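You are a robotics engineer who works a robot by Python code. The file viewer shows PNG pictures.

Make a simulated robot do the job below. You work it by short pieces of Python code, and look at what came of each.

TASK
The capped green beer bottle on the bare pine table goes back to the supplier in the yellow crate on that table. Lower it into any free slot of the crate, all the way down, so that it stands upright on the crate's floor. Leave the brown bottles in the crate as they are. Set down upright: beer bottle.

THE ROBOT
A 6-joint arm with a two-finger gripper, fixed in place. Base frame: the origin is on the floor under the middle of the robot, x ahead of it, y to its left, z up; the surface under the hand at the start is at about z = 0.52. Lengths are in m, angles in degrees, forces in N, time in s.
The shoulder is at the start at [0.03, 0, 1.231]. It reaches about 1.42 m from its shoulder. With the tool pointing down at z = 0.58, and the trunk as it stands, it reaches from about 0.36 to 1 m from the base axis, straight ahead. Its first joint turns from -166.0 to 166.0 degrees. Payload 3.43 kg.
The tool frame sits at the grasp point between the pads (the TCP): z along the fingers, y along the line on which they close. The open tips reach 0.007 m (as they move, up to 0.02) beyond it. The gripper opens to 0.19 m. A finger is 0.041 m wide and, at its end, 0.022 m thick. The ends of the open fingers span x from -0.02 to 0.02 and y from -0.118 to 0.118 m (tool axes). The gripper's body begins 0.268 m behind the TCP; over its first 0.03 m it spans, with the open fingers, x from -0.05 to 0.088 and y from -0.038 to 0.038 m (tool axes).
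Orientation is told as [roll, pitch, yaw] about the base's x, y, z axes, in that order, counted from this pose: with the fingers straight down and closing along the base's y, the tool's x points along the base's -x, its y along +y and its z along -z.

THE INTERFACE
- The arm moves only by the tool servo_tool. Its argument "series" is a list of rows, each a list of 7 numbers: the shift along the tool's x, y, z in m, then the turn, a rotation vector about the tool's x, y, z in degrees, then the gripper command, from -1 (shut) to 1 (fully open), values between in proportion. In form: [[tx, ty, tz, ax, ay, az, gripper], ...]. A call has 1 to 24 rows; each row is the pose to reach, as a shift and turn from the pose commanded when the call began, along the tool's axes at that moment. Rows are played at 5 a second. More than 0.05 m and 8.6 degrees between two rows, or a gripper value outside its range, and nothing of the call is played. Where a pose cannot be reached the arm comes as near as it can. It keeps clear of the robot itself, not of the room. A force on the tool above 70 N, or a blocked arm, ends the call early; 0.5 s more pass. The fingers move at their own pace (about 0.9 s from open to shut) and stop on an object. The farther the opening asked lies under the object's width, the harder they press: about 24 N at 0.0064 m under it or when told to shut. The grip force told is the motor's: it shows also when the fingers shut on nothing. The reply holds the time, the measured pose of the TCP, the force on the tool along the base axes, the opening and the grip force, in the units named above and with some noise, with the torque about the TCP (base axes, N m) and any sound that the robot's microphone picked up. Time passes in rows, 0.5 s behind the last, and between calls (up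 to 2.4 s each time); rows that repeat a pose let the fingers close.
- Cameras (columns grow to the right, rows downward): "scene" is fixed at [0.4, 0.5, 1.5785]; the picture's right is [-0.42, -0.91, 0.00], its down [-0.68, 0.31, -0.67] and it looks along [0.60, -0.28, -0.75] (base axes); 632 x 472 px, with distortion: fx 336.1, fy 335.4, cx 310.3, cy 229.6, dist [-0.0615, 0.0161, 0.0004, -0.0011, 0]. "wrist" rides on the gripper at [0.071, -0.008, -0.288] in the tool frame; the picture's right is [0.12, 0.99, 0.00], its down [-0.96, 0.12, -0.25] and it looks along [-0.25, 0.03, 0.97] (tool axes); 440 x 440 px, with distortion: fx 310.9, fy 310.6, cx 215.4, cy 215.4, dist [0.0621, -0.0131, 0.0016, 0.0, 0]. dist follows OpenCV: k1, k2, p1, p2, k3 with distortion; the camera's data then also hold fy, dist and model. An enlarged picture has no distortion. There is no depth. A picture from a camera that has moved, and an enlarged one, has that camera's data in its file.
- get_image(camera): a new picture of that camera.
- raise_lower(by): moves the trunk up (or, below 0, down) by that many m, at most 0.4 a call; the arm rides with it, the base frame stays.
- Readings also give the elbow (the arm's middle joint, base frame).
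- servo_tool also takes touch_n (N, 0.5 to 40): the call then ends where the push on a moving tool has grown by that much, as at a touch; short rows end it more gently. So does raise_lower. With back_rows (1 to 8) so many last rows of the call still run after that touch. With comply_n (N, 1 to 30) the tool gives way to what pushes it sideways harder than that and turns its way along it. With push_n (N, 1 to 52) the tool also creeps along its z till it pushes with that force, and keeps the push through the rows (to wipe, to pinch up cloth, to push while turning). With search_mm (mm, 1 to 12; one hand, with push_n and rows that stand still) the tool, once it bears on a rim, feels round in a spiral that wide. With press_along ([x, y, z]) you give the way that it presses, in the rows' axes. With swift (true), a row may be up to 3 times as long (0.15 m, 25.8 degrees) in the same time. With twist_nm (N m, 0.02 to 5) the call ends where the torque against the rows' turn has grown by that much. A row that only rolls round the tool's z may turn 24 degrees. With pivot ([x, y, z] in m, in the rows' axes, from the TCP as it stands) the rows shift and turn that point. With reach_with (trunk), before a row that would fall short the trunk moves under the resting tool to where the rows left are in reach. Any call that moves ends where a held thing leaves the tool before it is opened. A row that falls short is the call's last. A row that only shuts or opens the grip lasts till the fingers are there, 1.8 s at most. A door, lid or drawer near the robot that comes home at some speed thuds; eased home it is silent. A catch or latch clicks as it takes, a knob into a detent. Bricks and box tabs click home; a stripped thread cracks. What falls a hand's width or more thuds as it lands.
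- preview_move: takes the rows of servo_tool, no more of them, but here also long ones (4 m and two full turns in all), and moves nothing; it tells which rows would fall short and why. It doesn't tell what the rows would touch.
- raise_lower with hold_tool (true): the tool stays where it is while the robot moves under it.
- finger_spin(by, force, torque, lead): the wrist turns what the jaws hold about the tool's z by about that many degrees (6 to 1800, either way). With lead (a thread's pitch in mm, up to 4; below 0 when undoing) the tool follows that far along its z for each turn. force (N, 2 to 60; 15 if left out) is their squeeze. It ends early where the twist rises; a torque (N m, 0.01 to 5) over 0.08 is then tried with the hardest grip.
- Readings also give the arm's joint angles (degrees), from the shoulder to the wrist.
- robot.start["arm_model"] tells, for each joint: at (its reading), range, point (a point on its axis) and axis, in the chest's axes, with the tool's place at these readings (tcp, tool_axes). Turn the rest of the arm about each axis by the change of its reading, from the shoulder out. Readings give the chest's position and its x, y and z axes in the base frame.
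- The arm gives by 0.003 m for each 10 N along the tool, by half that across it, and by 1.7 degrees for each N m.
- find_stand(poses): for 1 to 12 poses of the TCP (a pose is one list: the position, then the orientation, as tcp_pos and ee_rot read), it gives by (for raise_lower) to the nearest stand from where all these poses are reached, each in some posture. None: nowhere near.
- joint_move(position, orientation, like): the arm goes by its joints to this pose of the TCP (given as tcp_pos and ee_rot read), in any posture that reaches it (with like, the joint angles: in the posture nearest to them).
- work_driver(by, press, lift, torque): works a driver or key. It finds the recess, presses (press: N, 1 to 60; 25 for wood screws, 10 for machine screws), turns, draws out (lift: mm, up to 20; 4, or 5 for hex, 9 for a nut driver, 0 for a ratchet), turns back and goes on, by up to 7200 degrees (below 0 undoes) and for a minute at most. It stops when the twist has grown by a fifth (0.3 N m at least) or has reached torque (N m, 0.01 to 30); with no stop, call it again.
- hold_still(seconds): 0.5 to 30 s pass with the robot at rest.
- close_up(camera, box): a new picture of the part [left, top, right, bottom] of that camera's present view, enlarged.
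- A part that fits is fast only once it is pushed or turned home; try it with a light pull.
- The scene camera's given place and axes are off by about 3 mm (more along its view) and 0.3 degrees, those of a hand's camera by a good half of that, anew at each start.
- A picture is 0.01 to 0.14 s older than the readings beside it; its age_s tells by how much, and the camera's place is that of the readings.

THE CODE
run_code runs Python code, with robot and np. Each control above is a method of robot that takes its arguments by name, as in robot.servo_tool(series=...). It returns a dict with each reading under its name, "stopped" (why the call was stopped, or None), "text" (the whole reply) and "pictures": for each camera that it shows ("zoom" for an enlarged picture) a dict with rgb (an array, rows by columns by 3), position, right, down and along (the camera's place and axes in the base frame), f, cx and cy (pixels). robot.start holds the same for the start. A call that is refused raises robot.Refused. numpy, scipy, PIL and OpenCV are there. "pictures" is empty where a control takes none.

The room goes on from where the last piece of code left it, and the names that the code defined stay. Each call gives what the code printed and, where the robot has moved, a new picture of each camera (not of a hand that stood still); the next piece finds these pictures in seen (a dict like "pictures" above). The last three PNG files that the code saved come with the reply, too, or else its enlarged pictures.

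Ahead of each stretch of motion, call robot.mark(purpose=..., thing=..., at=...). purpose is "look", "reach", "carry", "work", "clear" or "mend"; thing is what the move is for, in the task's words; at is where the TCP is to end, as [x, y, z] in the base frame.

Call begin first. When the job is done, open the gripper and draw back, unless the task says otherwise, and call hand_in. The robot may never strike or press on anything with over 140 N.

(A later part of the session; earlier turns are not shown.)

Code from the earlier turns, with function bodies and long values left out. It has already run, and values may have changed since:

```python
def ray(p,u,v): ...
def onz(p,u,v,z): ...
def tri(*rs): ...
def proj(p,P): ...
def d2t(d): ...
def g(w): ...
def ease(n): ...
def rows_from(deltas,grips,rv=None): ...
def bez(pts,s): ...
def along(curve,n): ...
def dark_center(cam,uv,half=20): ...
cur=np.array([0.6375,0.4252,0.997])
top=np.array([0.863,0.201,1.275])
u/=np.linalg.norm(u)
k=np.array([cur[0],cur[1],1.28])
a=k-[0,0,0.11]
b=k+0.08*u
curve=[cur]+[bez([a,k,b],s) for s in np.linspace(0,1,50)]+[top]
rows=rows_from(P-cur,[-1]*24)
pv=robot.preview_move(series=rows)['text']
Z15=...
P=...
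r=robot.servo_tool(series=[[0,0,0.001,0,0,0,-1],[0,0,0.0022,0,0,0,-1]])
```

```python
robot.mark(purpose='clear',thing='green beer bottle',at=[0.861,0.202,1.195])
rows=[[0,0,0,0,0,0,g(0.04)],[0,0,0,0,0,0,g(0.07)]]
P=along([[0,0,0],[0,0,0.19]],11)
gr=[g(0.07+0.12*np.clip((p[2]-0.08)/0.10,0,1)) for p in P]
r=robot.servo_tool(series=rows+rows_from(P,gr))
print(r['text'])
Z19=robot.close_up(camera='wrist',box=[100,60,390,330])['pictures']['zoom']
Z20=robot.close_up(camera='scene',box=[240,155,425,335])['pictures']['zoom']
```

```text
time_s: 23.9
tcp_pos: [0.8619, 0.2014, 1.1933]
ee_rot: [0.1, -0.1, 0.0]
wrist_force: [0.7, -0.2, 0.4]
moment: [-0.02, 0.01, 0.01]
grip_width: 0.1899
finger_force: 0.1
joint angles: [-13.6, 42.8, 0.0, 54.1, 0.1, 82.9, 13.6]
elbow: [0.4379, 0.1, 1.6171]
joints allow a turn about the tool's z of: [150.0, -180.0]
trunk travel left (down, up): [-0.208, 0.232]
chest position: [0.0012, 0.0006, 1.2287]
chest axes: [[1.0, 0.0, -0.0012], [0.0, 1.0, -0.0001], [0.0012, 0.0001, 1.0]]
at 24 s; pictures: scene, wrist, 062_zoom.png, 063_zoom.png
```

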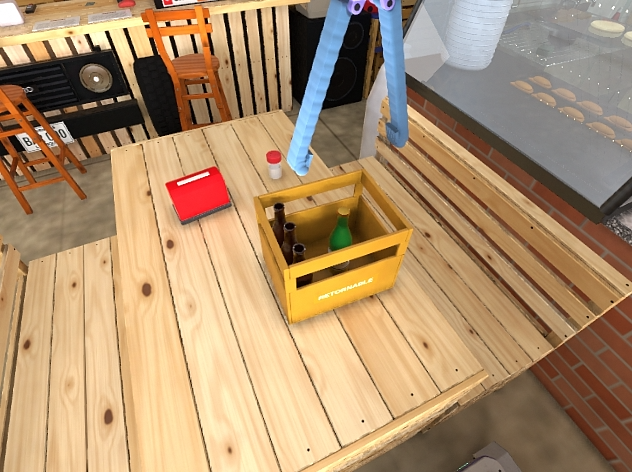

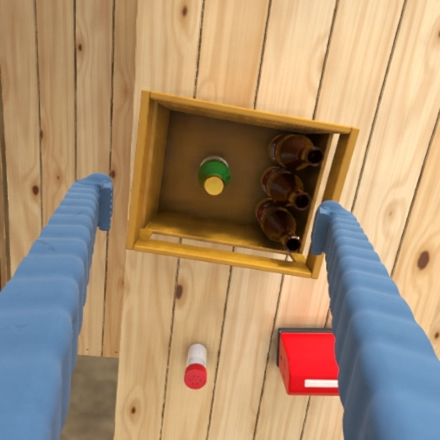

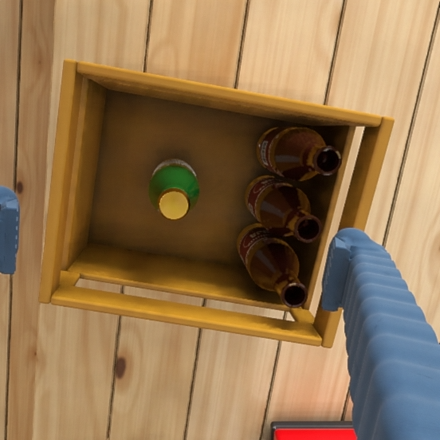

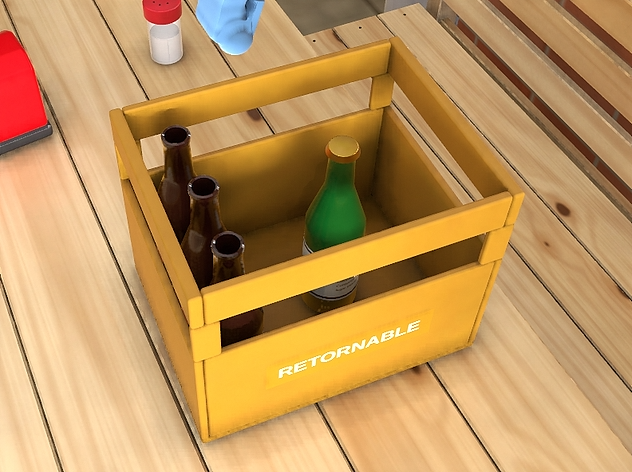

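Request:
hand_in()

```text
Handed in.
```

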